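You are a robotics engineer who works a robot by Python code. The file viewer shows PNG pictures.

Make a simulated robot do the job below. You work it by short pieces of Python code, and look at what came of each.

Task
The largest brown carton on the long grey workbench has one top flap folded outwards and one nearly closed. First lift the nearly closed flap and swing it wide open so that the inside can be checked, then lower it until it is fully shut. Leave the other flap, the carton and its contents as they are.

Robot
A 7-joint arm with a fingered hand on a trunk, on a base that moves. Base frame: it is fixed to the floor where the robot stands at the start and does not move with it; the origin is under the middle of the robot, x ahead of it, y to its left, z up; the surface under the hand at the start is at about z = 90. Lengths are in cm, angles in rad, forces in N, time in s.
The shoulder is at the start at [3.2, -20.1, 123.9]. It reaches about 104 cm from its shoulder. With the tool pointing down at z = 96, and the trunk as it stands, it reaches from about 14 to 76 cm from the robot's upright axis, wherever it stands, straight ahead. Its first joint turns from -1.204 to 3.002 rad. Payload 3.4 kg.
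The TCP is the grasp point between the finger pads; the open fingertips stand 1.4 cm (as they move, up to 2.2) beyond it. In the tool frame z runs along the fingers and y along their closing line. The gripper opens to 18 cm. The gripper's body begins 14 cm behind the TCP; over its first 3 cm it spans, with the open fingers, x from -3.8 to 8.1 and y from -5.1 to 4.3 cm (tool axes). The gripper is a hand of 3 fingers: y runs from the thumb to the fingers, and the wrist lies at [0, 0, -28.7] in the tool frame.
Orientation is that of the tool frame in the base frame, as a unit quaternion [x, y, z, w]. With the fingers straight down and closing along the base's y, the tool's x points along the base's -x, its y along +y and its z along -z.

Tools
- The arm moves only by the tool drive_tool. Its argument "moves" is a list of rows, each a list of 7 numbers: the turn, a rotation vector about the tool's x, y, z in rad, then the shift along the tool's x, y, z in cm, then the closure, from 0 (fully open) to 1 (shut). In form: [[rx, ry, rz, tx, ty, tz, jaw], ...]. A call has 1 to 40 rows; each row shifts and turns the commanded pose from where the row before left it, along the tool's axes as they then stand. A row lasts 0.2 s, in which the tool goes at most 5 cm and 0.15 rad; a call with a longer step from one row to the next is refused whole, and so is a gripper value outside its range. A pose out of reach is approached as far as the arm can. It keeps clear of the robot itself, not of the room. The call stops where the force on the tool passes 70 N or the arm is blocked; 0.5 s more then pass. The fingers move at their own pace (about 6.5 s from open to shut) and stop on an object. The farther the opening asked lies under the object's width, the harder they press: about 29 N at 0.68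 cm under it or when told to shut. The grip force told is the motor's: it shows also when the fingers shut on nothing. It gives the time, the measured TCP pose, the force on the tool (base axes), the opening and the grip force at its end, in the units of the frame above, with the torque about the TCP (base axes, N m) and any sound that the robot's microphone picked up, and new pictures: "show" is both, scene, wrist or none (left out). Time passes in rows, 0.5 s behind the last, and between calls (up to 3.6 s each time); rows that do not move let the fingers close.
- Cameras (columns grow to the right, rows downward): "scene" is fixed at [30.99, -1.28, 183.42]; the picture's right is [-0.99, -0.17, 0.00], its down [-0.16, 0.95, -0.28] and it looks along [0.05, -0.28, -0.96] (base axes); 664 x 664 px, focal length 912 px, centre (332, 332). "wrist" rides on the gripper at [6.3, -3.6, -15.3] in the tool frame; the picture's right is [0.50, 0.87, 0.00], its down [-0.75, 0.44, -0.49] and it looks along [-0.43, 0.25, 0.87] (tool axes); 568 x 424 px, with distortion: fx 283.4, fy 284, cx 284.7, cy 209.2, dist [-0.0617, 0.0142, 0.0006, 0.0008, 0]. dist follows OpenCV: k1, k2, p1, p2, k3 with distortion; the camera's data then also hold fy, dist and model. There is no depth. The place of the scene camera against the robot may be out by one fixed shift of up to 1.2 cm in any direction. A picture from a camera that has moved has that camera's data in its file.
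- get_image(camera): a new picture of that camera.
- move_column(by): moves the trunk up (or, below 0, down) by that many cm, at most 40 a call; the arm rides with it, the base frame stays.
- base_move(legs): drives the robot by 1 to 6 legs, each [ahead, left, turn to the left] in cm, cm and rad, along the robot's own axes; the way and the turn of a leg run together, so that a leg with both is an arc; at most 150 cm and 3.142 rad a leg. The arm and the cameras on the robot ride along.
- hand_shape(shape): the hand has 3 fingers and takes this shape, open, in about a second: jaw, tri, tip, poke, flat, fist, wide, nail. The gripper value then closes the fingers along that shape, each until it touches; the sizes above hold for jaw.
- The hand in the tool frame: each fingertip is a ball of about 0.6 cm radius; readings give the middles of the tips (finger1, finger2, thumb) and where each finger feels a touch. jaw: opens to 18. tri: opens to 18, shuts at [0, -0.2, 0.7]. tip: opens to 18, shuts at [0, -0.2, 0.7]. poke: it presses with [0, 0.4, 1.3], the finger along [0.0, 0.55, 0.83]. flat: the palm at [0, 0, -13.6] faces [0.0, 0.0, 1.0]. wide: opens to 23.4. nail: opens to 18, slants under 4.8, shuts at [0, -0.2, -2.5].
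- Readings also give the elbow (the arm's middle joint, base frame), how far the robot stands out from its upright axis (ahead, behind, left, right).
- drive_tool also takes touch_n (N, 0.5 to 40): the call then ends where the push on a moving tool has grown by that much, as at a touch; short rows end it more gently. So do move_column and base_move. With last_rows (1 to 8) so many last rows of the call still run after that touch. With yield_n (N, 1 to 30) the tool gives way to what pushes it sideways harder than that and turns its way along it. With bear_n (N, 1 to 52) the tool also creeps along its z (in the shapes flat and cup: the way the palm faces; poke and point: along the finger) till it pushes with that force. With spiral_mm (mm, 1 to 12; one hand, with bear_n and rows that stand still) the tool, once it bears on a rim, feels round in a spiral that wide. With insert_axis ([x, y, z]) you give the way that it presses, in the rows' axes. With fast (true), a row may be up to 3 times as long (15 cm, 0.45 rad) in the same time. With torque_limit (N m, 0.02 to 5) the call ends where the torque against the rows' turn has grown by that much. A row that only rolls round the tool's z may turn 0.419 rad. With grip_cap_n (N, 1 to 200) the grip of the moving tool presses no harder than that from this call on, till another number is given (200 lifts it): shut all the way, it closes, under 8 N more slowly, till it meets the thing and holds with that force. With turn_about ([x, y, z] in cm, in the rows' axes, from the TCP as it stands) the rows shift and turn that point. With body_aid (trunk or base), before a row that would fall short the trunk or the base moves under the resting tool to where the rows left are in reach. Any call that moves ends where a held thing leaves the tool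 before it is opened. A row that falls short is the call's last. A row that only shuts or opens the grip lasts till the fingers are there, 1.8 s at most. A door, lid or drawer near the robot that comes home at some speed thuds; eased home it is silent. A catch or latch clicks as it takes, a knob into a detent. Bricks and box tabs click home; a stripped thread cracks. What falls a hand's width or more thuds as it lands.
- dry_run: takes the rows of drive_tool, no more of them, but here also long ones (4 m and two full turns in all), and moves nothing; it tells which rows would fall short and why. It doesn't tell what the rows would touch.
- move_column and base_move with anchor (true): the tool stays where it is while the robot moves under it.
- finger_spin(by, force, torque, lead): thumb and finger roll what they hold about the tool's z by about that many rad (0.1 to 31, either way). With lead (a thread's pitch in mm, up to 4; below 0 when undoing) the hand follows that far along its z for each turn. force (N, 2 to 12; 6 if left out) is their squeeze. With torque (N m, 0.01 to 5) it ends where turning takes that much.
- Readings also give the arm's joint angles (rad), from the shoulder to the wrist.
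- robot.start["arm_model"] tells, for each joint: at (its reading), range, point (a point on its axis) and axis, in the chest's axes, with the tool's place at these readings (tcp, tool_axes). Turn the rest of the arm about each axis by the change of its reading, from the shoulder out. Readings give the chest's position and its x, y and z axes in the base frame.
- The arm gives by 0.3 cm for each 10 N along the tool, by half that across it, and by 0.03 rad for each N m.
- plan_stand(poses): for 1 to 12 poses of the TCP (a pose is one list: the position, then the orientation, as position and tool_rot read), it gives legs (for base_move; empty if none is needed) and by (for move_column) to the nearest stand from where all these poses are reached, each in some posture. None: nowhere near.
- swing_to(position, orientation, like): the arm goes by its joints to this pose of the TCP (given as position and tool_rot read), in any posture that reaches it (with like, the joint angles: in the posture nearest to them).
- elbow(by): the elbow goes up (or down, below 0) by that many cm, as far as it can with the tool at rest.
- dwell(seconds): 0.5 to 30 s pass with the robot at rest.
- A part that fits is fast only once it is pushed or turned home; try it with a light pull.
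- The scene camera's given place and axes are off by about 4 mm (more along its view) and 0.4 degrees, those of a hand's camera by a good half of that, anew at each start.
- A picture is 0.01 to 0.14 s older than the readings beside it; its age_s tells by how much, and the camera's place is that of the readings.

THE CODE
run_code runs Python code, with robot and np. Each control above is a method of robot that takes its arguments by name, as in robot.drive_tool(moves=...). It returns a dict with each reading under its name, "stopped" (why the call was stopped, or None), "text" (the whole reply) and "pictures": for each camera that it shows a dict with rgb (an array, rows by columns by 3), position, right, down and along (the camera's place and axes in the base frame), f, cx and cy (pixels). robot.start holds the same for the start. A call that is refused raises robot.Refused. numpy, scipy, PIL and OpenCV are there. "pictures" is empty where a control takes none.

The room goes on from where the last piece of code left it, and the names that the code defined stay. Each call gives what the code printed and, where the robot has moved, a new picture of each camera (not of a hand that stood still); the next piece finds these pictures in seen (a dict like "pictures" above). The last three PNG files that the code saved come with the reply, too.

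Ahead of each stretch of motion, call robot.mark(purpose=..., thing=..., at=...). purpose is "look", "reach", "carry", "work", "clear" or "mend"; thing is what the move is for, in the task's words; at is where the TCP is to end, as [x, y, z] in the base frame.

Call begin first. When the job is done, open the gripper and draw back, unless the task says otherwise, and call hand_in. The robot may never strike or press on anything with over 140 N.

Request:
begin()

```text
The code runs in /workdir/runs/start0.
t: 0.0
position: [42.03, -32.6, 124.72]
tool_rot: [0.001, 1.0, 0.001, 0.0]
wrist_force: [-0.2, 0.0, -0.8]
moment: [0.01, 0.0, 0.03]
gripper_width: 17.99
gripper_force: 0.0
shape: jaw
fingertips: [[8.29, 4.77, 0.69], [-8.28, 4.86, 0.68], [0.04, -9.58, 0.63]]
joint angles: [-0.033, 2.416, 0.209, 1.716, -0.728, 1.529, 1.826]
elbow: [8.49, -45.05, 152.72]
trunk travel left (down, up): [-34.5, 19.7]
robot x, y, heading: [-0.29, -0.05, -0.002]
stands out: [51.3, 25.5, 23.7, 53.9]
chest position: [1.42, -0.53, 123.88]
chest axes: [[0.9992, 0.0002, -0.0408], [0.0, 1.0, 0.0049], [0.0408, -0.0049, 0.9992]]
at 0 s; pictures: scene, wrist
```

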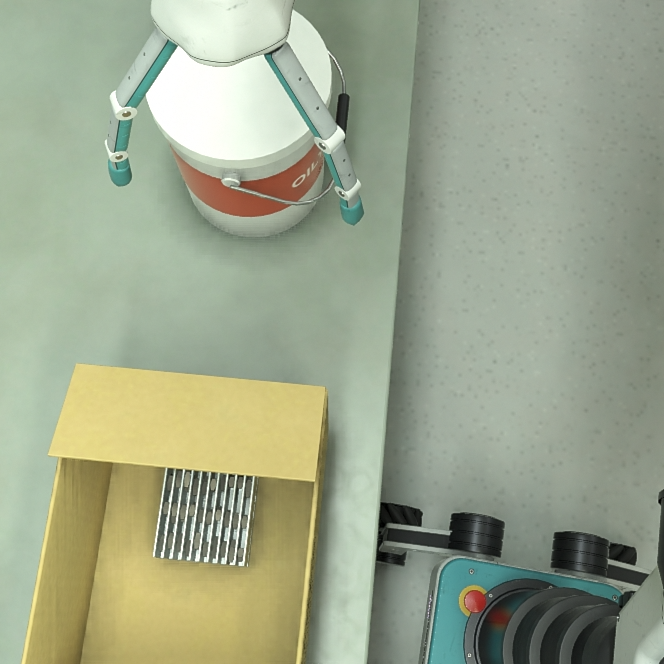

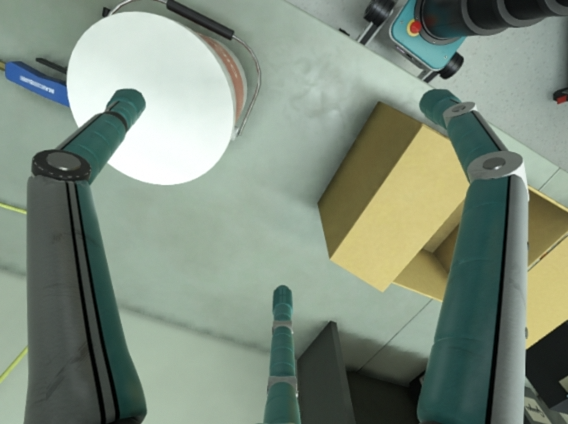

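```python
import numpy as np, cv2
from PIL import Image
s=robot.start
print(s.keys())
for k,v in s.items():
    if k not in('pictures',): print(k,v)
for n,p in s['pictures'].items():
    print(n,{k:v for k,v in p.items() if k!='rgb'})
    Image.fromarray(p['rgb']).resize((p['rgb'].shape[1]*2,p['rgb'].shape[0]*2),Image.LANCZOS).save(n+'0.png')
```

```text
dict_keys(['stopped', 'text', 't', 'position', 'tool_rot', 'wrist_force', 'moment', 'gripper_width', 'gripper_force', 'shape', 'fingertips', 'joint angles', 'elbow', 'trunk travel left (down, up)', 'robot x, y, heading', 'stands out', 'chest position', 'chest axes', 'pictures', 'arm_model'])
stopped None
text t: 0.0
position: [42.03, -32.6, 124.72]
tool_rot: [0.001, 1.0, 0.001, 0.0]
wrist_force: [-0.2, 0.0, -0.8]
moment: [0.01, 0.0, 0.03]
gripper_width: 17.99
gripper_force: 0.0
shape: jaw
fingertips: [[8.29, 4.77, 0.69], [-8.28, 4.86, 0.68], [0.04, -9.58, 0.63]]
joint angles: [-0.033, 2.416, 0.209, 1.716, -0.728, 1.529, 1.826]
elbow: [8.49, -45.05, 152.72]
trunk travel left (down, up): [-34.5, 19.7]
robot x, y, heading: [-0.29, -0.05, -0.002]
stands out: [51.3, 25.5, 23.7, 53.9]
chest position: [1.42, -0.53, 123.88]
chest axes: [[0.9992, 0.0002, -0.0408], [0.0, 1.0, 0.0049], [0.0408, -0.0049, 0.9992]]
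t 0.0
position [42.03, -32.6, 124.72]
tool_rot [0.001, 1.0, 0.001, 0.0]
wrist_force [-0.2, 0.0, -0.8]
moment [0.01, 0.0, 0.03]
gripper_width 17.99
gripper_force 0.0
shape jaw
fingertips [[8.29, 4.77, 0.69], [-8.28, 4.86, 0.68], [0.04, -9.58, 0.63]]
joint angles [-0.033, 2.416, 0.209, 1.716, -0.728, 1.529, 1.826]
elbow [8.49, -45.05, 152.72]
trunk travel left (down, up) [-34.5, 19.7]
robot x, y, heading [-0.29, -0.05, -0.002]
stands out [51.3, 25.5, 23.7, 53.9]
chest position [1.42, -0.53, 123.88]
chest axes [[0.9992, 0.0002, -0.0408], [0.0, 1.0, 0.0049], [0.0408, -0.0049, 0.9992]]
arm_model {'at': [-0.03246, 2.41641, 0.20961, 1.71514, -0.7285, 1.52961, 1.82492], 'range': [[-1.15192, 2.96706], [-0.40143, 2.56563], [-2.56563, 2.56563], [0.03491, 2.51327], [-2.86234, 2.86234], [-2.00713, 2.00713], [-3.00197, 3.00197]], 'point': [[1.76, -11.99, 0.11], [1.76, -19.49, 0.15], [2.02, -27.1, 8.82], [5.79, -44.37, 29.4], [17.32, -43.56, 31.82], [39.06, -31.11, 31.64], [39.29, -31.16, 26.14]], 'axis': [[-0.0002, -1.0, 0.0049], [-0.9995, 0.0004, 0.0306], [0.0227, -0.6596, 0.7513], [-0.1879, 0.7353, 0.6512], [0.9684, 0.2493, -0.002], [-0.2493, 0.9682, -0.0193], [0.0427, -0.0089, -0.999]], 'slides': [False, False, False, False, False, False, False], 'tcp': [40.29, -31.37, 2.95], 'tool_axes': [[-0.9991, 0.0016, -0.0427], [0.002, 1.0, -0.0088], [0.0427, -0.0089, -0.999]]}
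scene {'position': array([ 30.99,  -1.28, 183.42]), 'right': array([-0.9854, -0.1703,  0.    ]), 'down': array([-0.1635,  0.9458, -0.2807]), 'along': array([ 0.0478, -0.2766, -0.9598]), 'f': 912.2, 'cx': 332.0, 'cy': 332.0, 'age_s': 0.04}
wrist {'position': array([ 35.73, -36.23, 139.87]), 'right': array([-4.982e-01,  8.670e-01, -7.000e-04]), 'down': array([0.7545, 0.434 , 0.4923]), 'along': array([ 0.4271,  0.2448, -0.8705]), 'f': 283.4, 'cx': 284.7, 'cy': 209.2, 'fy': 284.0, 'dist': array([-0.0617,  0.0142,  0.0006,  0.0008,  0.    ]), 'model': 'radial', 'age_s': 0.041}
at 0 s; pictures: scene0.png, wrist0.png
```

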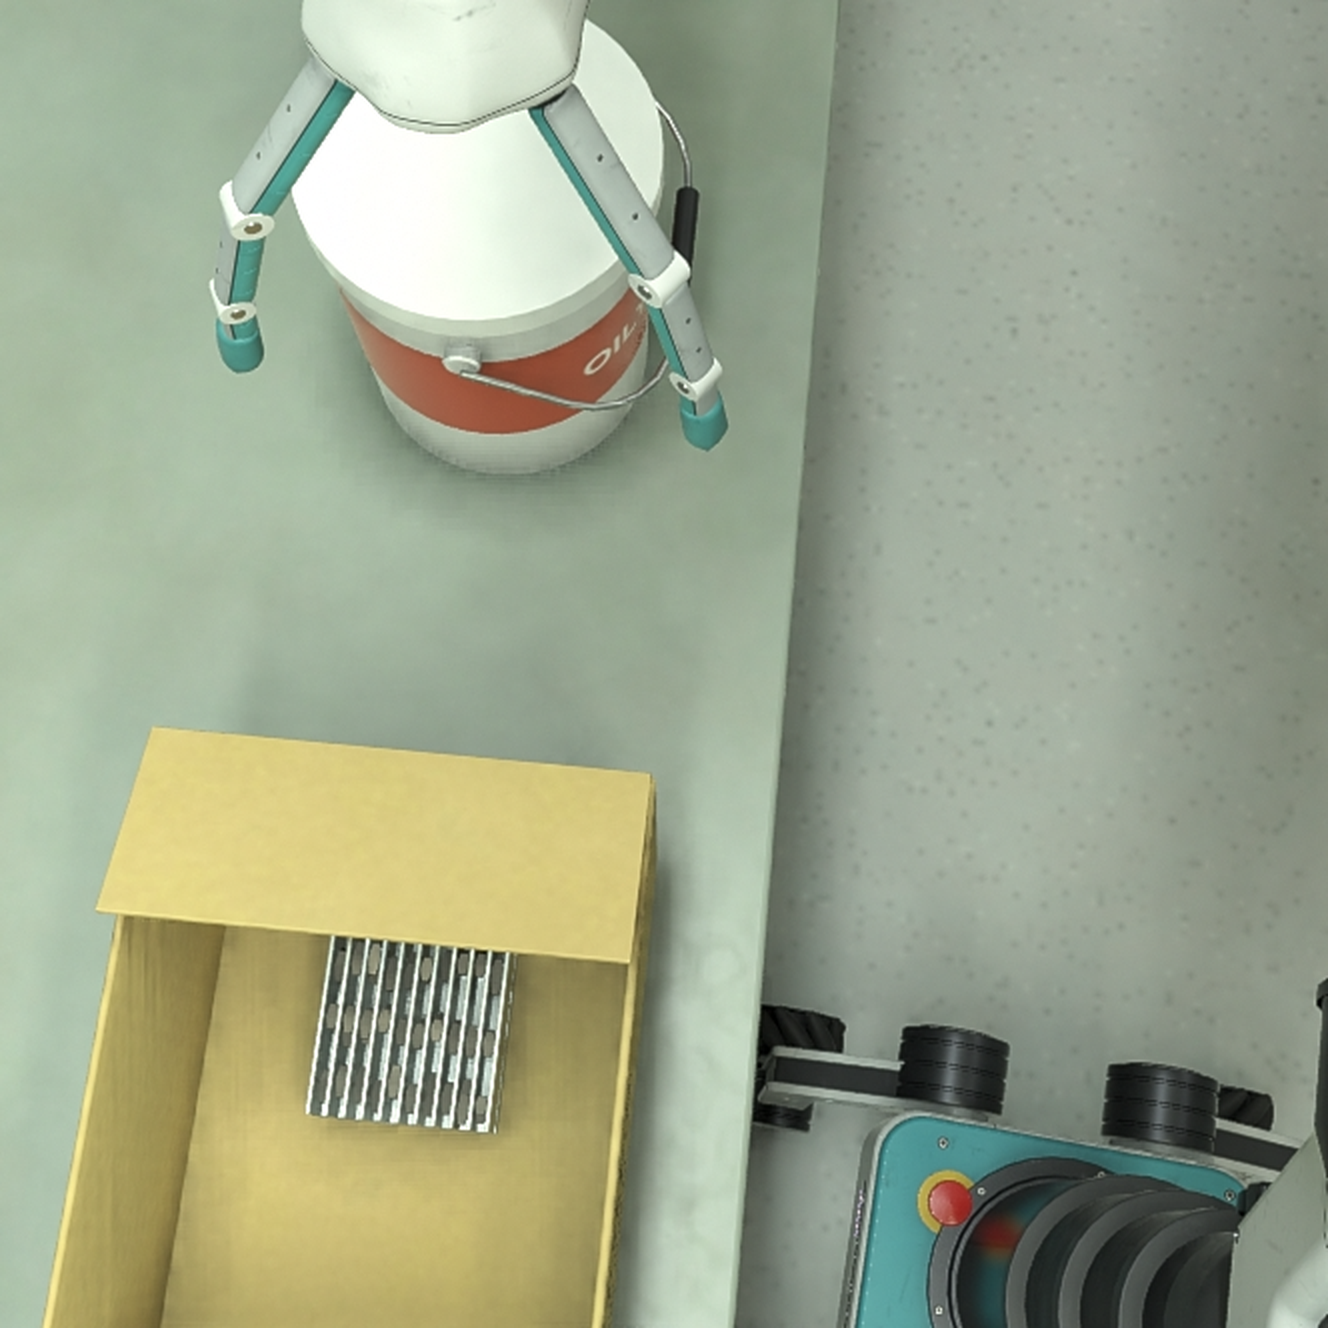

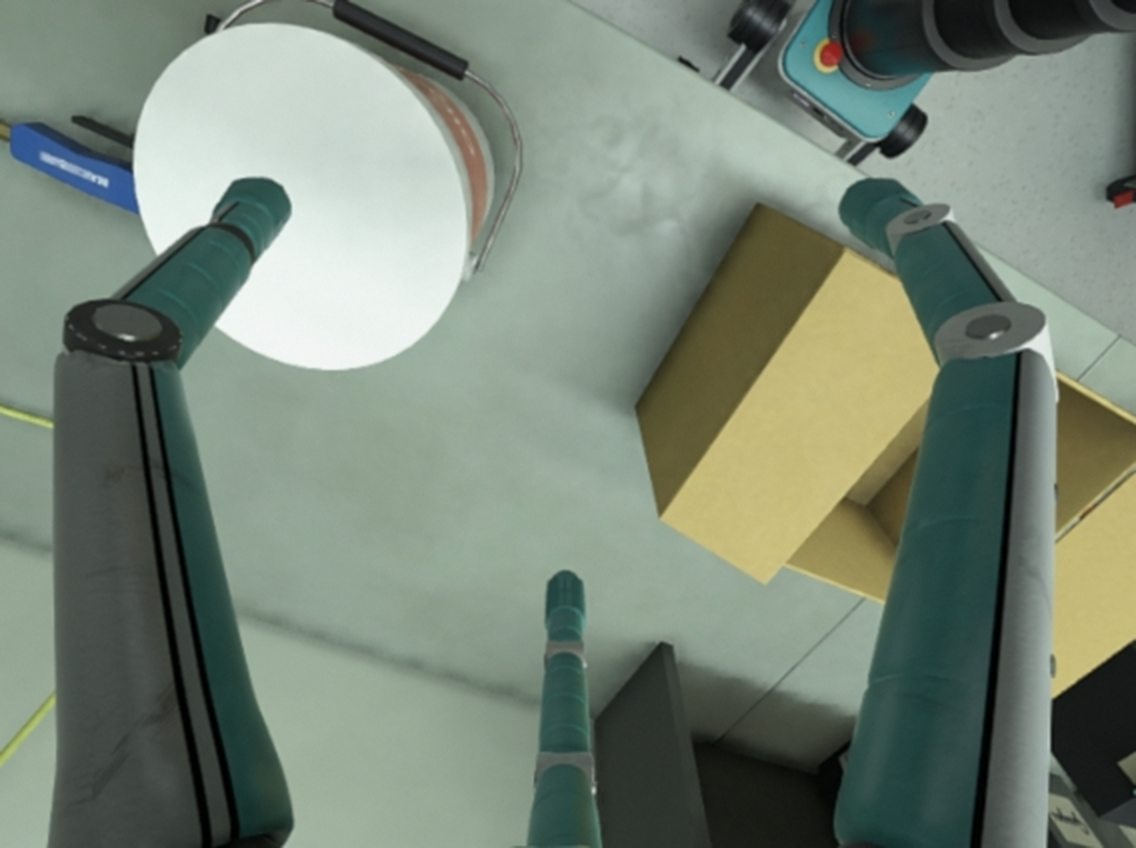

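```python
from scipy.spatial.transform import Rotation as R
def ray(p,u,v):
    if 'dist' in p:
        K=np.array([[p['f'],0,p['cx']],[0,p['fy'],p['cy']],[0,0,1]])
        x,y=cv2.undistortPoints(np.array([[[u,v]]],float),K,np.array(p['dist']))[0,0]
    else:
        x=(u-p['cx'])/p['f'];y=(v-p['cy'])/p['f']
    d=np.array(p['along'])+x*np.array(p['right'])+y*np.array(p['down'])
    return np.array(p['position'],float),d/np.linalg.norm(d)
def tri(*rs):
    A=np.zeros((3,3));b=np.zeros(3)
    for o,d in rs:
        M=np.eye(3)-np.outer(d,d);A+=M;b+=M@o
    X=np.linalg.solve(A,b)
    return X,[np.linalg.norm(np.cross(X-o,d)) for o,d in rs]
def atz(r,z):
    o,d=r;return o+d*(z-o[2])/d[2]
def proj(p,X):
    X=np.array(X,float)-p['position']
    x=X@p['right']/(X@p['along']);y=X@p['down']/(X@p['along'])
    if 'dist' in p:
        k1,k2,p1,p2,k3=p['dist'];r2=x*x+y*y
        c=1+k1*r2+k2*r2*r2
        x,y=x*c+2*p1*x*y+p2*(r2+2*x*x),y*c+p1*(r2+2*y*y)+2*p2*x*y
        return np.array([p['f']*x+p['cx'],p['fy']*y+p['cy']])
    return np.array([p['f']*x+p['cx'],p['f']*y+p['cy']])
S0=s['pictures']['scene'];W0=s['pictures']['wrist']
def crop(p,box,k,name):
    im=Image.fromarray(p['rgb']).crop(box);im.resize((im.width*k,im.height*k),Image.BICUBIC).save(name)
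h=lambda a:(a[0]/2-.25,a[1]/2-.25)
for n,a,b in [('hinge far',(153,728),(660,517)),('hinge near',(651,773),(845,247)),('free far',(96,910),(765,584))]:
    print(n,tri(ray(S0,*h(a)),ray(W0,*h(b))))
for b in [(636,407),(759,203)]:
    print(atz(ray(W0,*h(b)),90))
for z in (104,106,108,110):
  print(z,atz(ray(S0,*h((630,963))),z),atz(ray(S0,*h((96,910))),z),atz(ray(S0,*h((47,1327))),z),atz(ray(S0,*h((597,1327))),z))
crop(S0,(0,340,360,664),4,'a.png');crop(W0,(300,80,568,400),4,'b.png')
```

```text
hinge far (array([ 56.14835962, -16.78409129, 106.51812322]), [np.float64(0.09453953019729602), np.float64(0.09453953019727898)])
hinge near (array([ 34.29627873, -18.57761633, 106.4746688 ]), [np.float64(0.2706807324673191), np.float64(0.2706807324673241)])
free far (array([ 55.46828297,  -8.35751113, 109.84676316]), [np.float64(0.0700253811358654), np.float64(0.0700253811358637)])
[ 55.72199883 -17.15920089  90.        ]
[ 34.18279424 -18.80080479  90.        ]
104 [ 34.12368661 -10.64811101 104.        ] [ 57.48995168  -8.94369798 104.        ] [ 55.07288024   8.03231393 104.        ] [ 32.85153321   4.1919492  104.        ]
106 [ 34.04477232 -10.41219787 106.        ] [ 56.82261469  -8.75070634 106.        ] [ 54.46641133   7.7978059  106.        ] [ 32.80465501   4.05415144 106.        ]
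108 [ 33.96585803 -10.17628472 108.        ] [ 56.15527771  -8.5577147  108.        ] [ 53.85994243   7.56329786 108.        ] [ 32.75777681   3.91635367 108.        ]
110 [ 33.88694373  -9.94037158 110.        ] [ 55.48794072  -8.36472306 110.        ] [ 53.25347352   7.32878983 110.        ] [ 32.71089862   3.77855591 110.        ]
at 0 s; pictures: a.png, b.png
```

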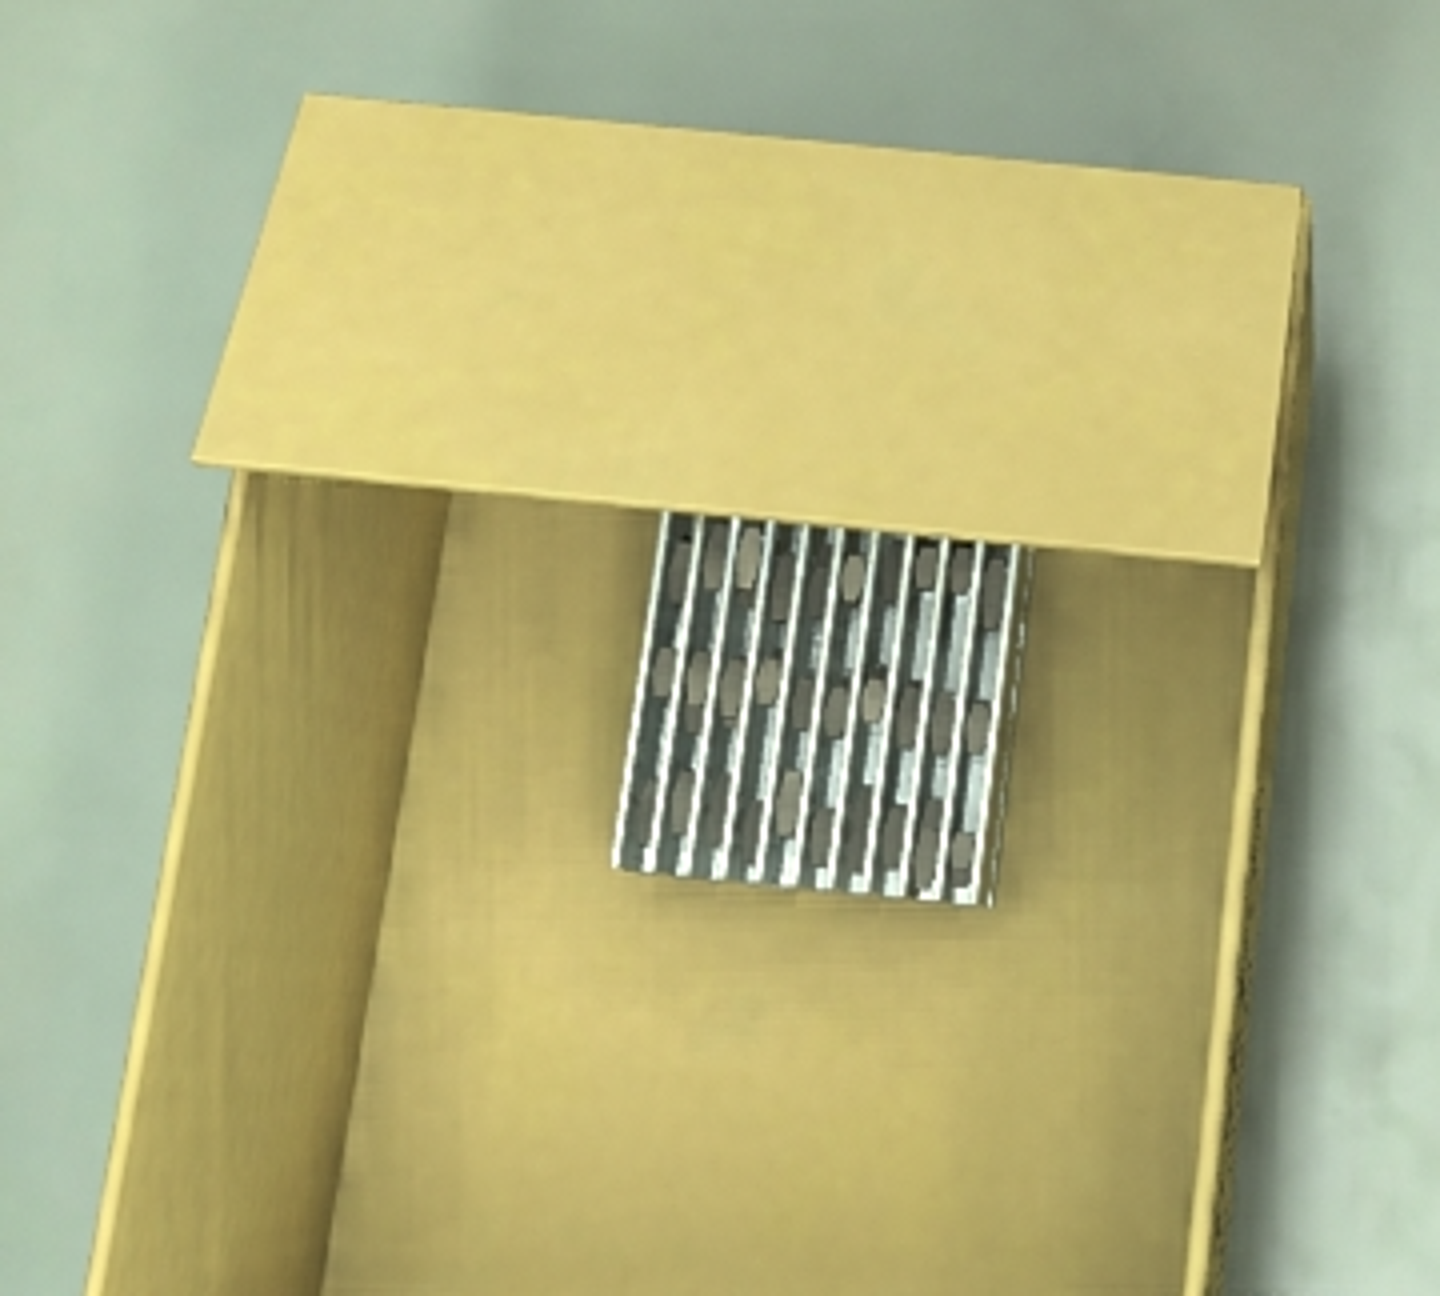

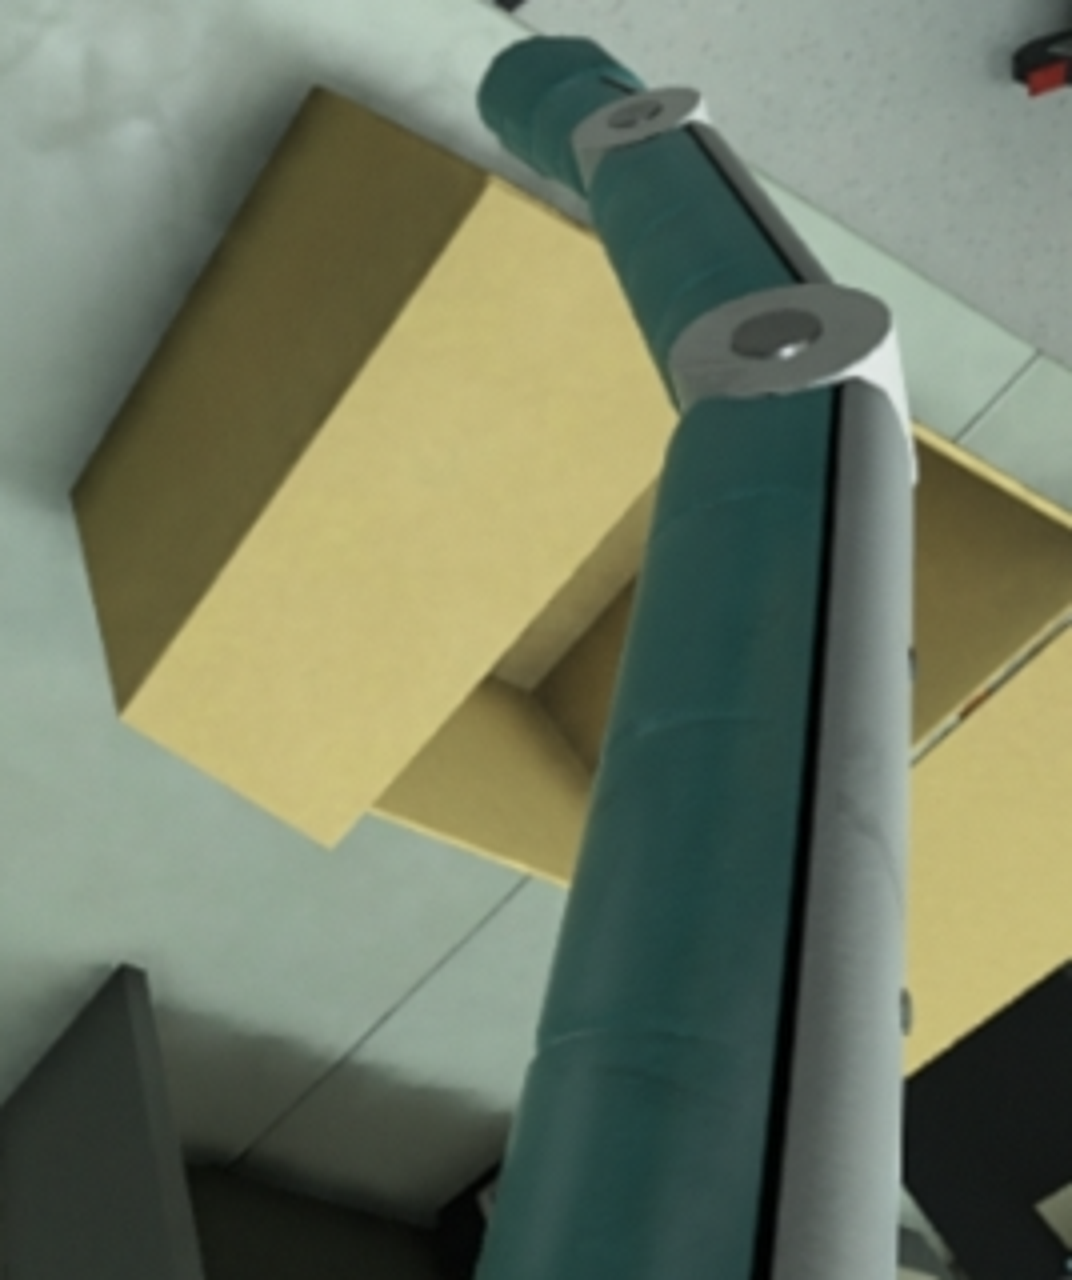

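```python
def pose(r): return np.array(r['position'],float),R.from_quat(r['tool_rot'])
P,Q=pose(s)
for t in s['fingertips']:
    X=P+Q.apply(t);print(X,proj(S0,X),proj(W0,X))
def over(p,pts,box,k,name,lines=()):
    im=Image.fromarray(p['rgb']).crop(box);im=np.array(im.resize((im.width*k,im.height*k),Image.BICUBIC))
    f=lambda X:tuple(int(round(c)) for c in ((proj(p,X)-box[:2]+.5)*k))
    for X in pts: cv2.circle(im,f(X),4,(255,0,0),1)
    for a,b in lines: cv2.line(im,f(a),f(b),(0,0,255),1)
    Image.fromarray(im).save(name)
over(S0,[P+Q.apply(t) for t in s['fingertips']],(80,0,400,260),4,'a.png')
over(W0,[P+Q.apply(t) for t in s['fingertips']],(0,0,568,424),2,'b.png')
# other end of the carton
for uv in [(300+912/4,80+752/4),(300+1070/4,80+606/4),(300+915/4,80+425/4),(300+1070/4,80+518/4),(300+372/4,80+808/4),(300+568/4,80+886/4)]:
    print(atz(ray(W0,*uv),106.3))
print('inner floor corner',atz(ray(W0,300+530/4,80+692/4),90.4))
# pail
for z in (104,106,108,110,112):
    a=np.array([atz(ray(W0,*h(u)),z) for u in [(133,170),(270,23),(470,230),(335,369),(400,70),(220,332)]])
    b=np.array([atz(ray(S0,*h(u)),z) for u in [(293,200),(465,320),(663,150),(590,22),(350,280),(600,265)]])
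    out=[]
    for c in (a,b):
        k=np.linalg.lstsq(np.c_[2*c[:,:2],np.ones(len(c))],(c[:,:2]**2).sum(1),rcond=None)[0]
        out.append((k[:2].round(1),np.sqrt(k[2]+k[0]**2+k[1]**2).round(1)))
    print(z,out)
```

```text
[ 33.74955794 -27.81205912 124.03955794] [357.45880011 206.38407118] [437.77845756 105.16386743]
[ 50.31970478 -27.75521941 124.04970478] [128.68660177 170.6859166 ] [285.87257559 297.45807595]
[ 41.97084138 -42.17862168 124.07084138] [280.88175815  16.20762794] [132.51240066 104.8143144 ]
[ 42.05428182  12.60799021 106.3       ]
[ 34.37769043  11.82100169 106.3       ]
[ 3.26778166e+01 -1.68221876e-02  1.06300000e+02]
[ 32.07347355   8.24217665 106.3       ]
[ 55.16115336  -4.95050558 106.3       ]
[ 54.47903461   5.58945852 106.3       ]
inner floor corner [53.25642384 11.90223809 90.4       ]
104 [(array([ 49.2, -47.5]), np.float64(10.4)), (array([ 48.8, -48.8]), np.float64(9.2))]
106 [(array([ 48.4, -46.9]), np.float64(9.8)), (array([ 48.3, -47.6]), np.float64(9.0))]
108 [(array([ 47.7, -46.3]), np.float64(9.2)), (array([ 47.9, -46.4]), np.float64(8.8))]
110 [(array([ 46.9, -45.6]), np.float64(8.6)), (array([ 47.4, -45.2]), np.float64(8.5))]
112 [(array([ 46.2, -45. ]), np.float64(8.1)), (array([ 47., -44.]), np.float64(8.3))]
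at 0 s; pictures: a.png, b.png
```

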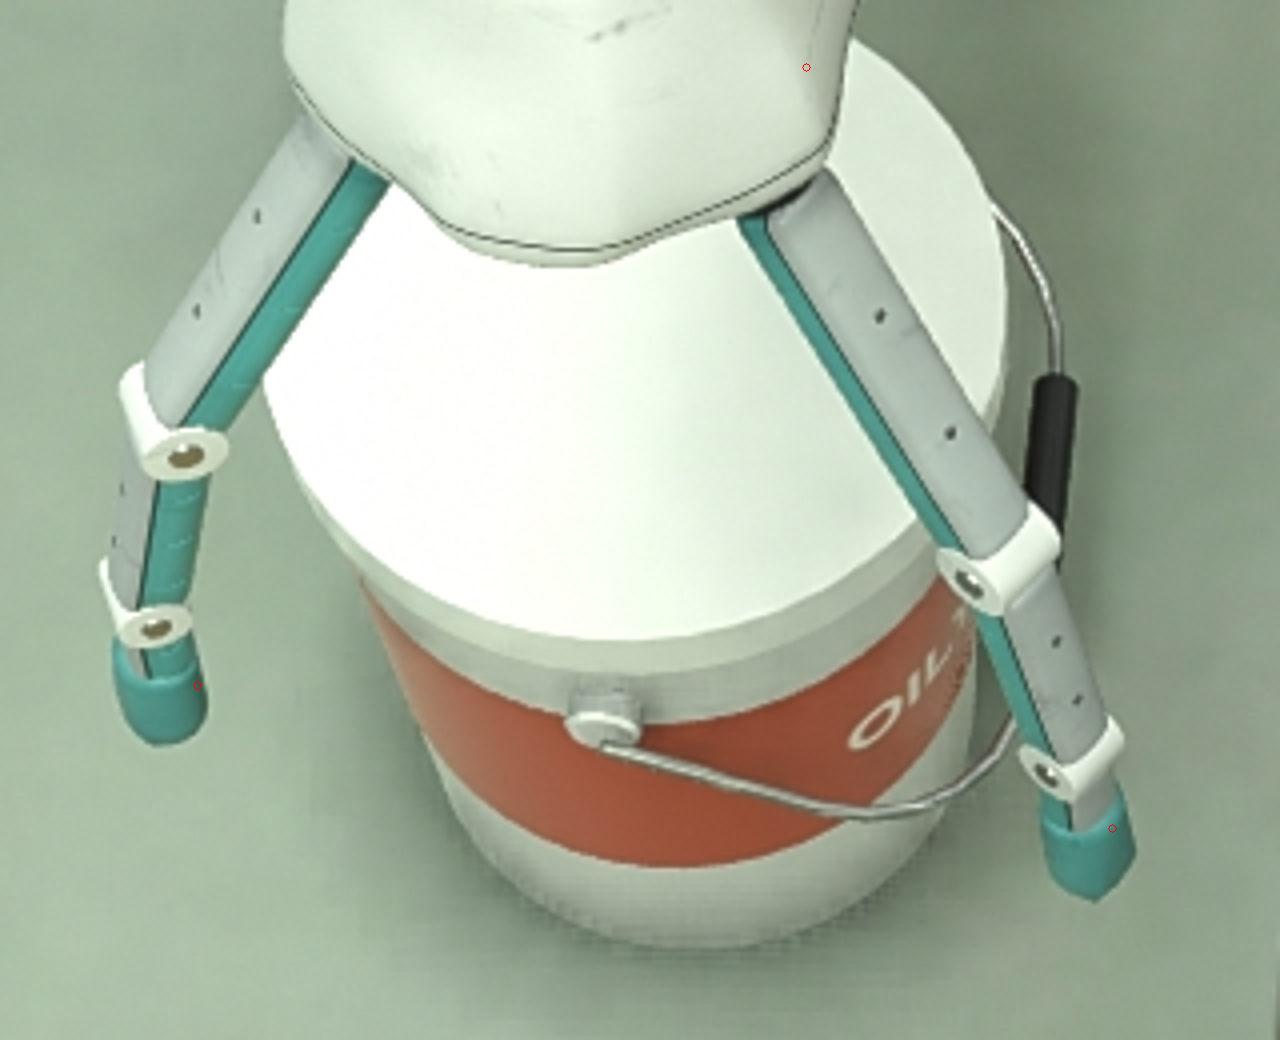

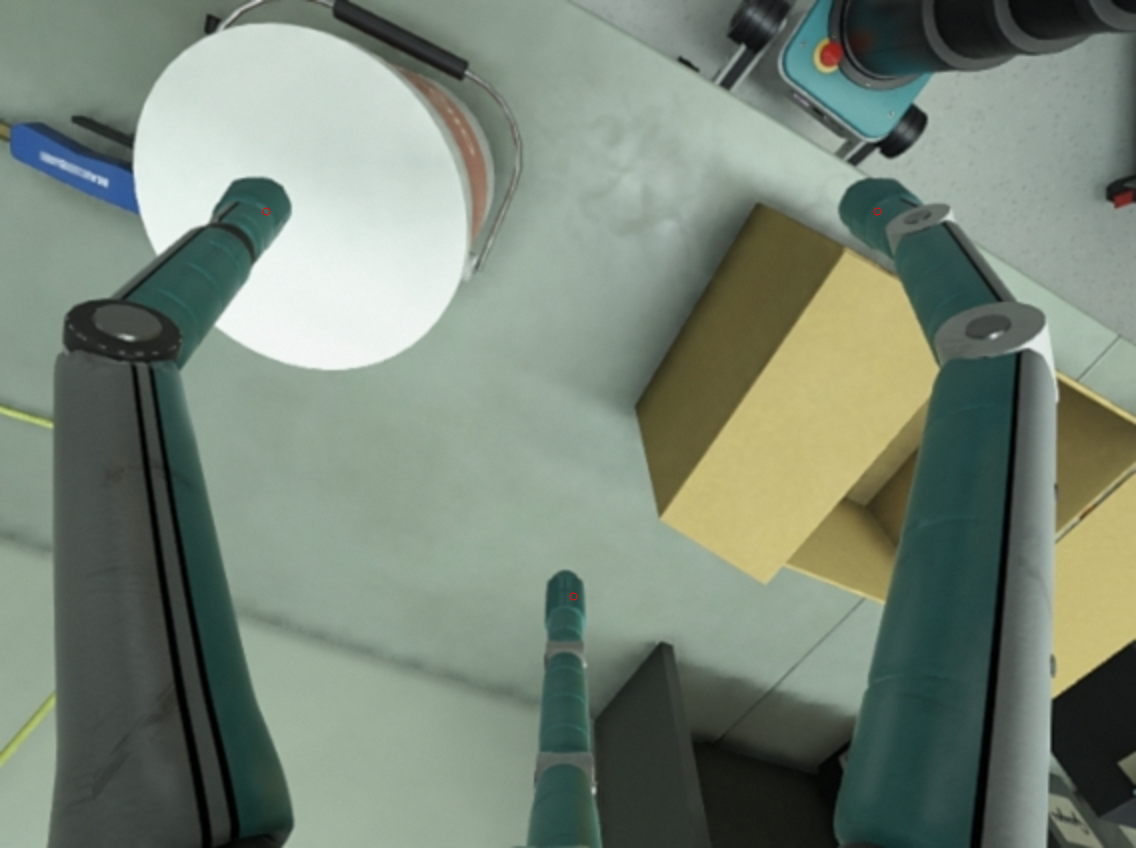

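```python
from scipy.spatial.transform import Slerp
yaw=np.radians(4.5);H=np.array([44.9,-18.1,106.5]);L=9.1
Z=np.array([0,0,1.])
def axes():
    return np.array([np.cos(yaw),np.sin(yaw),0]),np.array([-np.sin(yaw),np.cos(yaw),0])
def ori(phi):
    a,b=axes();f=np.radians(phi);z=-(np.cos(f)*b+np.sin(f)*Z);x=-a
    return R.from_matrix(np.c_[x,np.cross(z,x),z])
def flap(th,r=None,u=0):
    a,b=axes();t=np.radians(th);return H+(L if r is None else r)*(np.cos(t)*b+np.sin(t)*Z)+u*a
def hold(th,phi,ye,ze):
    q=ori(phi);return flap(th)-q.apply([0,ye,ze]),q
def rows(P,Q,poses,jaw):
    out=[]
    for i,(p,q) in enumerate(poses):
        j=jaw[i] if hasattr(jaw,'__len__') else jaw
        out.append([*map(float,(Q.inv()*q).as_rotvec()),*map(float,Q.inv().apply(p-P)),float(j)]);P,Q=p,q
    return out
seq=[hold(22,50,-.7,6),hold(22,50,-.7,-2),hold(60,72,.8,-1.4),hold(100,95,.8,-1.4),hold(150,125,-.5,-1.4),hold(90,100,-2,-1.4),hold(0,80,-1.5,1.3)]
for p,q in seq: print(p.round(1))
for n in (2,5,7):
    print(robot.dry_run(moves=rows(P,Q,seq[:n],.72))['text'])
```

```text
[ 43.9  -5.3 114.1]
[ 44.3 -10.4 107.9]
[ 44.6 -14.8 113.3]
[ 45.1 -20.3 114. ]
[ 45.4 -24.7 110.2]
[ 44.7 -15.9 114.6]
[ 44.1  -7.3 107.5]
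would fall short: row 1, 2 (row 1: joint 2, 6 at its end (1 is at the shoulder); short by 11.8 cm and 0.279 rad; another posture of the arm reaches the last pose; with body_aid the robot looks for a place from which the rows are in reach)
fingertips at the last pose, as now bent (base frame): [[35.6, -7.8, 104.4], [52.2, -6.5, 104.4], [44.8, -18.1, 113.7]]
would fall short: row 1, 2, 3 (row 1: joint 2, 6 at its end (1 is at the shoulder); short by 11.8 cm and 0.279 rad; another posture of the arm reaches the last pose; with body_aid the robot looks for a place from which the rows are in reach)
fingertips at the last pose, as now bent (base frame): [[36.7, -21.0, 112.5], [53.2, -19.7, 112.5], [45.9, -32.1, 104.3]]
would fall short: row 1, 2, 3, 7 (row 1: joint 2, 6 at its end (1 is at the shoulder); short by 11.8 cm and 0.279 rad; another posture of the arm reaches the last pose; with body_aid the robot looks for a place from which the rows are in reach)
fingertips at the last pose, as now bent (base frame): [[35.3, -3.3, 106.1], [51.8, -2.0, 106.1], [44.7, -16.8, 108.6]]
at 0 s; pictures: scene, wrist
```

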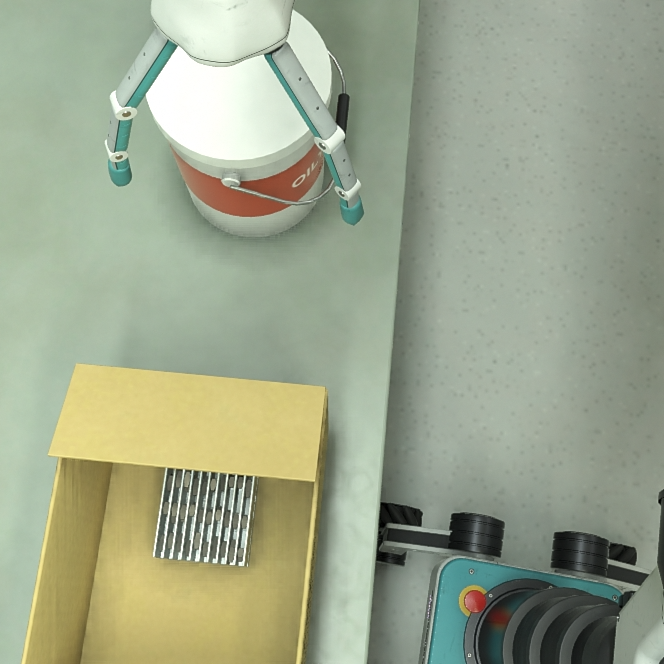

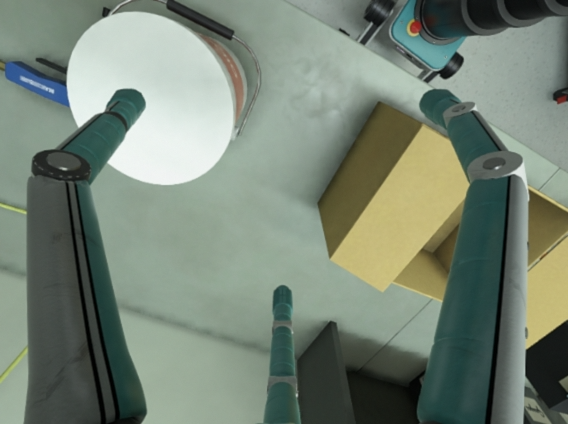

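```python
from scipy.optimize import minimize
am=s['arm_model'];at=np.array(am['at']);rg=np.array(am['range']);pt=np.array(am['point']);ax=np.array(am['axis'])
C0=np.array(s['chest position']);CA=np.array(s['chest axes']).T
def fk(q,C=C0):
    Rm=np.eye(3);t=np.zeros(3)
    for i in range(7):
        Ri=R.from_rotvec(ax[i]*(q[i]-at[i])).as_matrix()
        t=t+Rm@(pt[i]-Ri@pt[i]);Rm=Rm@Ri
    return C+CA@(Rm@am['tcp']+t),CA@Rm@np.array(am['tool_axes']).T
print(fk(at))
def margin(p,q,C=C0):
    M=q.as_matrix()
    def eq(x):
        a,b=fk(x[:7],C);return np.r_[(a-p)/30,R.from_matrix(b@M.T).as_rotvec()]
    r=minimize(lambda x:-x[7],np.r_[at,0],constraints=[{'type':'eq','fun':eq},{'type':'ineq','fun':lambda x:np.r_[x[:7]-rg[:,0]-x[7],rg[:,1]-x[:7]-x[7]]}],method='SLSQP')
    return r.x.round(2)
for phi in (50,60,70):
  for d in ([0,0,0],[0,0,10],[0,0,18],[0,15,0],[0,25,0]):
    print(phi,d,margin(*hold(22,phi,-.7,6),C0+d),margin(*hold(150,125,-.5,-1.4),C0+d)[7])
for phi in (50,60,70):
  for lean in (15,25,35):
    p,q=hold(22,phi,-.7,6);q=q*R.from_rotvec([0,-np.radians(lean),0]);print(phi,lean,q.apply([0,0,1]).round(2),margin(p,q))
print(robot.plan_stand(poses=[[*map(float,p),*map(float,q.as_quat())] for p,q in seq])['text'])
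```

```text
(array([ 41.798128, -31.906397, 125.030095]), array([[-1.00004288,  0.00163936,  0.00190664],
       [ 0.00160941,  1.00004352, -0.00399636],
       [-0.00189472, -0.00397456, -0.99998657]]))
50 [0, 0, 0] [-1.23  2.99  1.55  1.55 -1.48  2.28  2.82 -0.43] 0.63
50 [0, 0, 10] [-1.48  2.99  1.59  1.6  -1.68  2.28  2.88 -0.43] 0.56
50 [0, 0, 18] [-1.58  3.    1.51  1.6  -1.78  2.18  2.9  -0.43] 0.44
50 [0, 15, 0] [-0.99  2.63  1.27  1.83 -1.43  2.07  2.65 -0.07] 0.56
50 [0, 25, 0] [-0.73  2.45  0.95  1.93 -1.45  1.9   2.46  0.11] 0.43
60 [0, 0, 0] [-1.15  2.87  1.54  1.62 -1.38  2.12  2.79 -0.31] 0.63
60 [0, 0, 10] [-1.39  2.87  1.57  1.69 -1.56  2.1   2.87 -0.3 ] 0.56
60 [0, 0, 18] [-1.46  2.87  1.45  1.7  -1.64  1.97  2.9  -0.31] 0.44
60 [0, 15, 0] [-0.91  2.51  1.25  1.85 -1.36  1.95  2.57  0.05] 0.56
60 [0, 25, 0] [-0.62  2.35  0.88  1.91 -1.37  1.79  2.33  0.21] 0.43
70 [0, 0, 0] [-1.1   2.74  1.52  1.67 -1.3   1.97  2.74 -0.17] 0.63
70 [0, 0, 10] [-1.31  2.73  1.54  1.77 -1.47  1.92  2.82 -0.16] 0.56
70 [0, 0, 18] [-1.33  2.74  1.35  1.79 -1.52  1.73  2.85 -0.18] 0.44
70 [0, 15, 0] [-0.83  2.39  1.19  1.85 -1.28  1.84  2.46  0.17] 0.56
70 [0, 25, 0] [-0.51  2.26  0.78  1.87 -1.27  1.7   2.2   0.3 ] 0.43
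50 15 [ 0.31 -0.6  -0.74] [-1.19  2.97  1.58  1.78 -1.59  2.22  2.88 -0.4 ]
50 25 [ 0.47 -0.55 -0.69] [-1.18  2.95  1.59  1.93 -1.69  2.2   2.92 -0.39]
50 35 [ 0.61 -0.48 -0.63] [-1.19  2.94  1.62  2.08 -1.81  2.22  2.95 -0.38]
60 15 [ 0.3  -0.46 -0.84] [-1.1   2.84  1.56  1.84 -1.5   2.04  2.87 -0.27]
60 25 [ 0.46 -0.42 -0.78] [-1.08  2.82  1.58  1.99 -1.6   2.01  2.93 -0.26]
60 35 [ 0.6  -0.36 -0.71] [-1.09  2.81  1.6   2.13 -1.72  2.02  3.   -0.25]
70 15 [ 0.28 -0.31 -0.91] [-1.04  2.69  1.54  1.9  -1.43  1.88  2.84 -0.13]
70 25 [ 0.45 -0.28 -0.85] [-1.02  2.67  1.56  2.04 -1.54  1.84  2.92 -0.11]
70 35 [ 0.59 -0.23 -0.77] [-1.01  2.66  1.59  2.19 -1.66  1.84  3.01 -0.09]
legs: []
by: 0.0
at 0 s; pictures: scene, wrist
```

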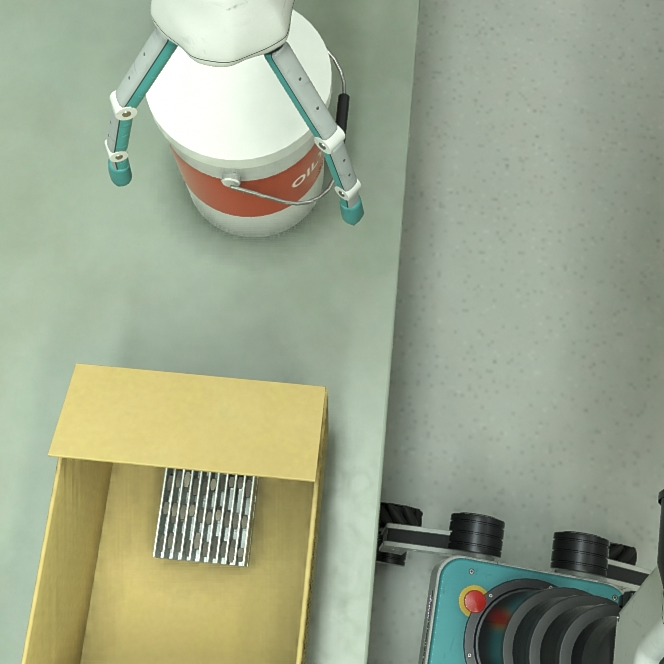

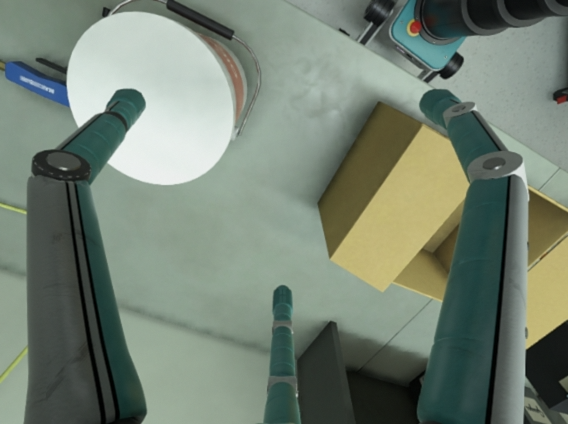

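```python
print('bench edge',[atz(ray(S0,*h(u)),90).round(1) for u in [(838,5),(790,620),(735,1320)]])
print('bench edge w',[atz(ray(W0,*h(u)),90).round(1) for u in [(570,2),(850,168),(1134,345)]])
print('red thing',[atz(ray(W0,*h((1115,195))),z).round(1) for z in (0,10,50,80)])
print('wheels',[atz(ray(W0,*h(u)),10).round(1) for u in [(910,130),(760,15),(850,155),(725,80),(688,63)]])
print('floor',[atz(ray(W0,*h(u)),0).round(1) for u in [(1134,340),(1134,60),(1000,255),(930,200)]])
print('wheel s',[atz(ray(S0,*h(u)),12).round(1) for u in [(765,1020),(845,1030),(765,1070)]])
crop(W0,(280,0,568,200),4,'a.png')
for phi in (50,55,60):
  for d in ([-3,25,0],[-3,30,0],[-4,35,0]):
    print(phi,d,margin(*hold(22,phi,-.7,6),C0+d),margin(*hold(150,125,-.5,-1.4),C0+d))
```

```text
bench edge [array([ 32.4, -70.4,  90. ]), array([ 29.4, -31.8,  90. ]), array([26.7,  3.7, 90. ])]
bench edge w [array([ 29.9, -39.6,  90. ]), array([ 28.1, -14. ,  90. ]), array([25.2, 21.8, 90. ])]
red thing [array([-15.3,  86.3,   0. ]), array([-11.6,  77.6,  10. ]), array([ 3. , 42.5, 50. ]), array([13.9, 16.2, 80. ])]
wheels [array([ 3.6, 27.4, 10. ]), array([  3.9, -12.5,  10. ]), array([13.9, 19.8, 10. ]), array([ 16.4, -11.6,  10. ]), array([ 17.7, -19.8,  10. ])]
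floor [array([  5.3, 125.1,   0. ]), array([-35.1,  64.9,   0. ]), array([ 9.5, 73.1,  0. ]), array([ 9.6, 47.7,  0. ])]
wheel s [array([ 24.5, -18.5,  12. ]), array([ 17.1, -18.8,  12. ]), array([ 23.8, -14. ,  12. ])]
50 [-3, 25, 0] [-0.79  2.47  0.99  1.84 -1.5   1.91  2.4   0.1 ] [-0.52  2.16 -0.14  1.08 -0.22  1.6   0.91  0.41]
50 [-3, 30, 0] [-0.68  2.4   0.84  1.86 -1.52  1.84  2.31  0.17] [-0.66  2.26 -0.36  0.9   0.04  1.71  0.69  0.3 ]
50 [-4, 35, 0] [-0.6   2.34  0.72  1.83 -1.57  1.78  2.19  0.23] [-0.98  2.3  -0.56  0.52  0.43  1.95  0.54  0.06]
55 [-3, 25, 0] [-0.74  2.42  0.97  1.83 -1.45  1.86  2.35  0.14] [-0.52  2.16 -0.14  1.08 -0.22  1.6   0.91  0.41]
55 [-3, 30, 0] [-0.63  2.35  0.81  1.84 -1.48  1.79  2.24  0.21] [-0.66  2.26 -0.36  0.9   0.04  1.71  0.69  0.3 ]
55 [-4, 35, 0] [-0.55  2.3   0.69  1.8  -1.52  1.74  2.12  0.27] [-0.98  2.3  -0.56  0.52  0.43  1.95  0.54  0.06]
60 [-3, 25, 0] [-0.7   2.37  0.94  1.81 -1.41  1.81  2.29  0.19] [-0.52  2.16 -0.14  1.08 -0.22  1.6   0.91  0.41]
60 [-3, 30, 0] [-0.58  2.31  0.78  1.82 -1.43  1.75  2.18  0.25] [-0.66  2.26 -0.36  0.9   0.04  1.71  0.69  0.3 ]
60 [-4, 35, 0] [-0.51  2.26  0.66  1.77 -1.46  1.71  2.05  0.3 ] [-0.98  2.3  -0.56  0.52  0.43  1.95  0.54  0.06]
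at 0 s; pictures: a.png
```

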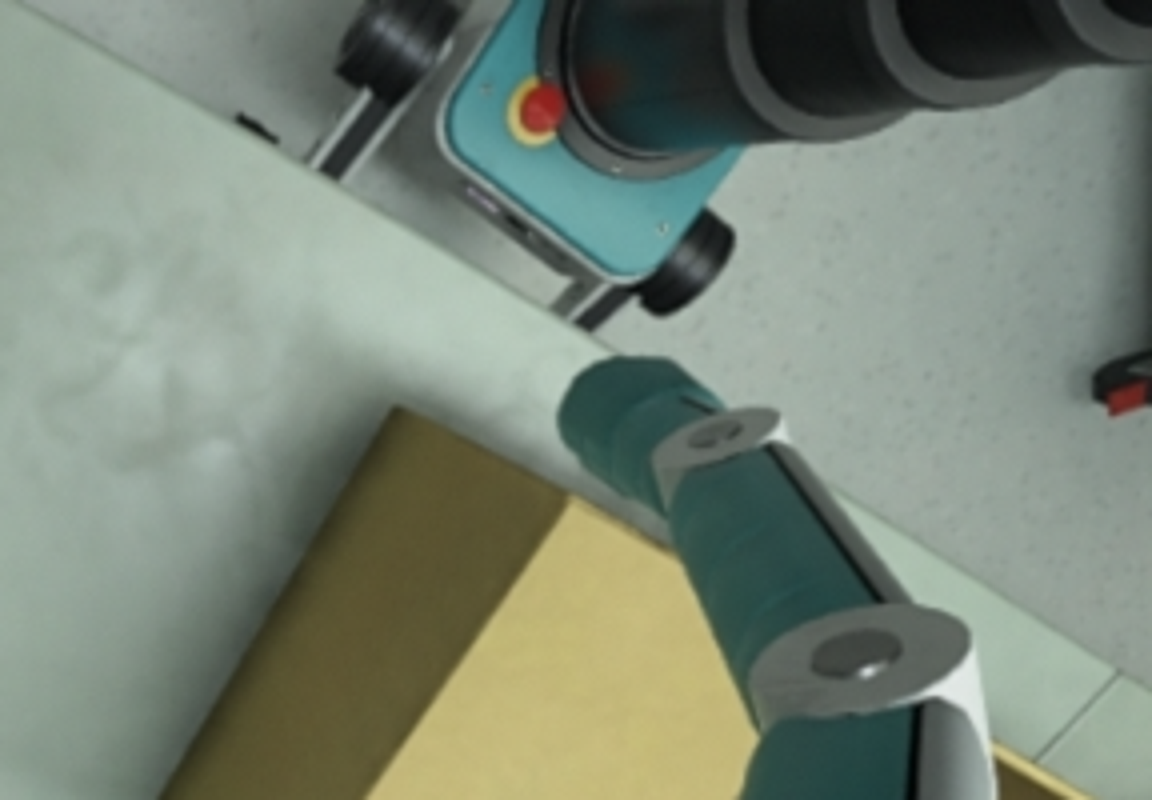

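```python
robot.mark(purpose="reach",thing="nearly closed flap of the largest brown carton",at=[40.5,-3.3,124.7])
r=robot.base_move(legs=[[-3,26,0.078]])
print(r['text'])
```

```text
t: 2.5
position: [40.44, -3.24, 124.82]
tool_rot: [-0.039, 0.999, 0.0, -0.001]
wrist_force: [0.1, 0.6, 0.6]
moment: [-0.02, 0.01, -0.02]
gripper_width: 17.99
gripper_force: 0.0
shape: jaw
fingertips: [[8.29, 4.77, 0.69], [-8.28, 4.86, 0.68], [0.04, -9.58, 0.63]]
joint angles: [-0.033, 2.417, 0.209, 1.716, -0.728, 1.531, 1.826]
elbow: [7.93, -18.6, 152.99]
trunk travel left (down, up): [-34.5, 19.7]
robot x, y, heading: [-4.06, 26.2, 0.082]
stands out: [51.3, 27.1, 26.1, 53.9]
chest position: [-2.58, 25.41, 123.8]
chest axes: [[0.9961, 0.0781, -0.0408], [-0.078, 0.9969, 0.0046], [0.041, -0.0014, 0.9992]]
at 3 s; pictures: scene, wrist
```

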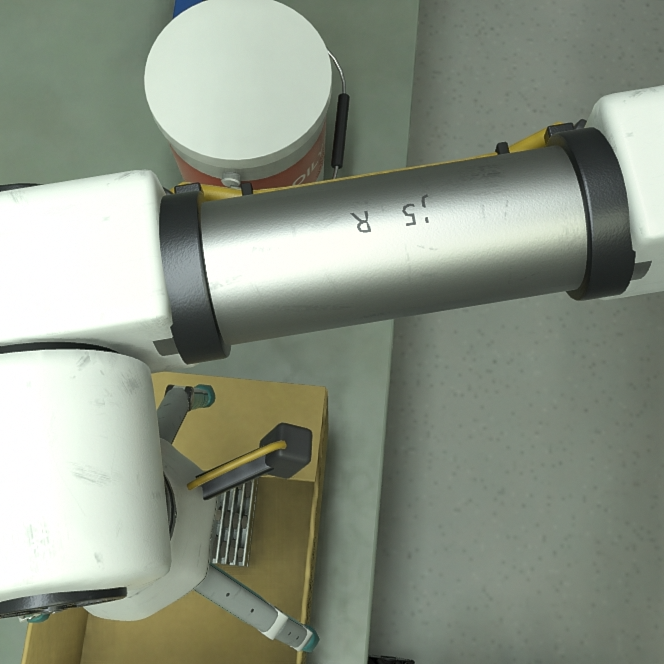

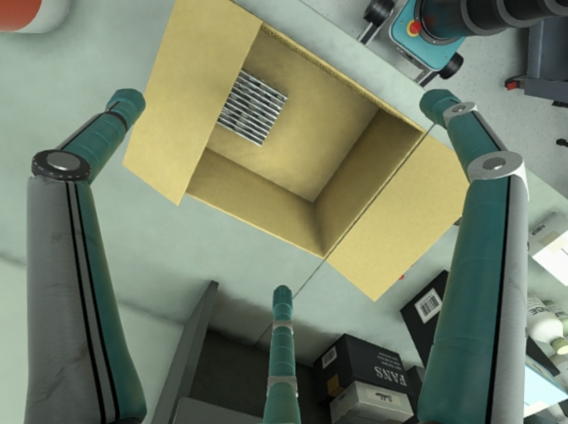

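```python
W1=seen['wrist'];S1=seen['scene']
print({k:v for k,v in W1.items() if k!='rgb'})
crop(W1,(100,0,340,240),5,'a.png');crop(W1,(280,80,520,320),5,'b.png')
```

```text
{'position': array([ 34.23,  -7.43, 140.07]), 'right': array([-5.647e-01,  8.253e-01,  8.000e-04]), 'down': array([0.7191, 0.4916, 0.4913]), 'along': array([ 0.405 ,  0.2779, -0.871 ]), 'f': 283.4, 'cx': 284.7, 'cy': 209.2, 'fy': 284.0, 'dist': array([-0.0617,  0.0142,  0.0006,  0.0008,  0.    ]), 'model': 'radial', 'age_s': 0.039}
at 3 s; pictures: a.png, b.png
```

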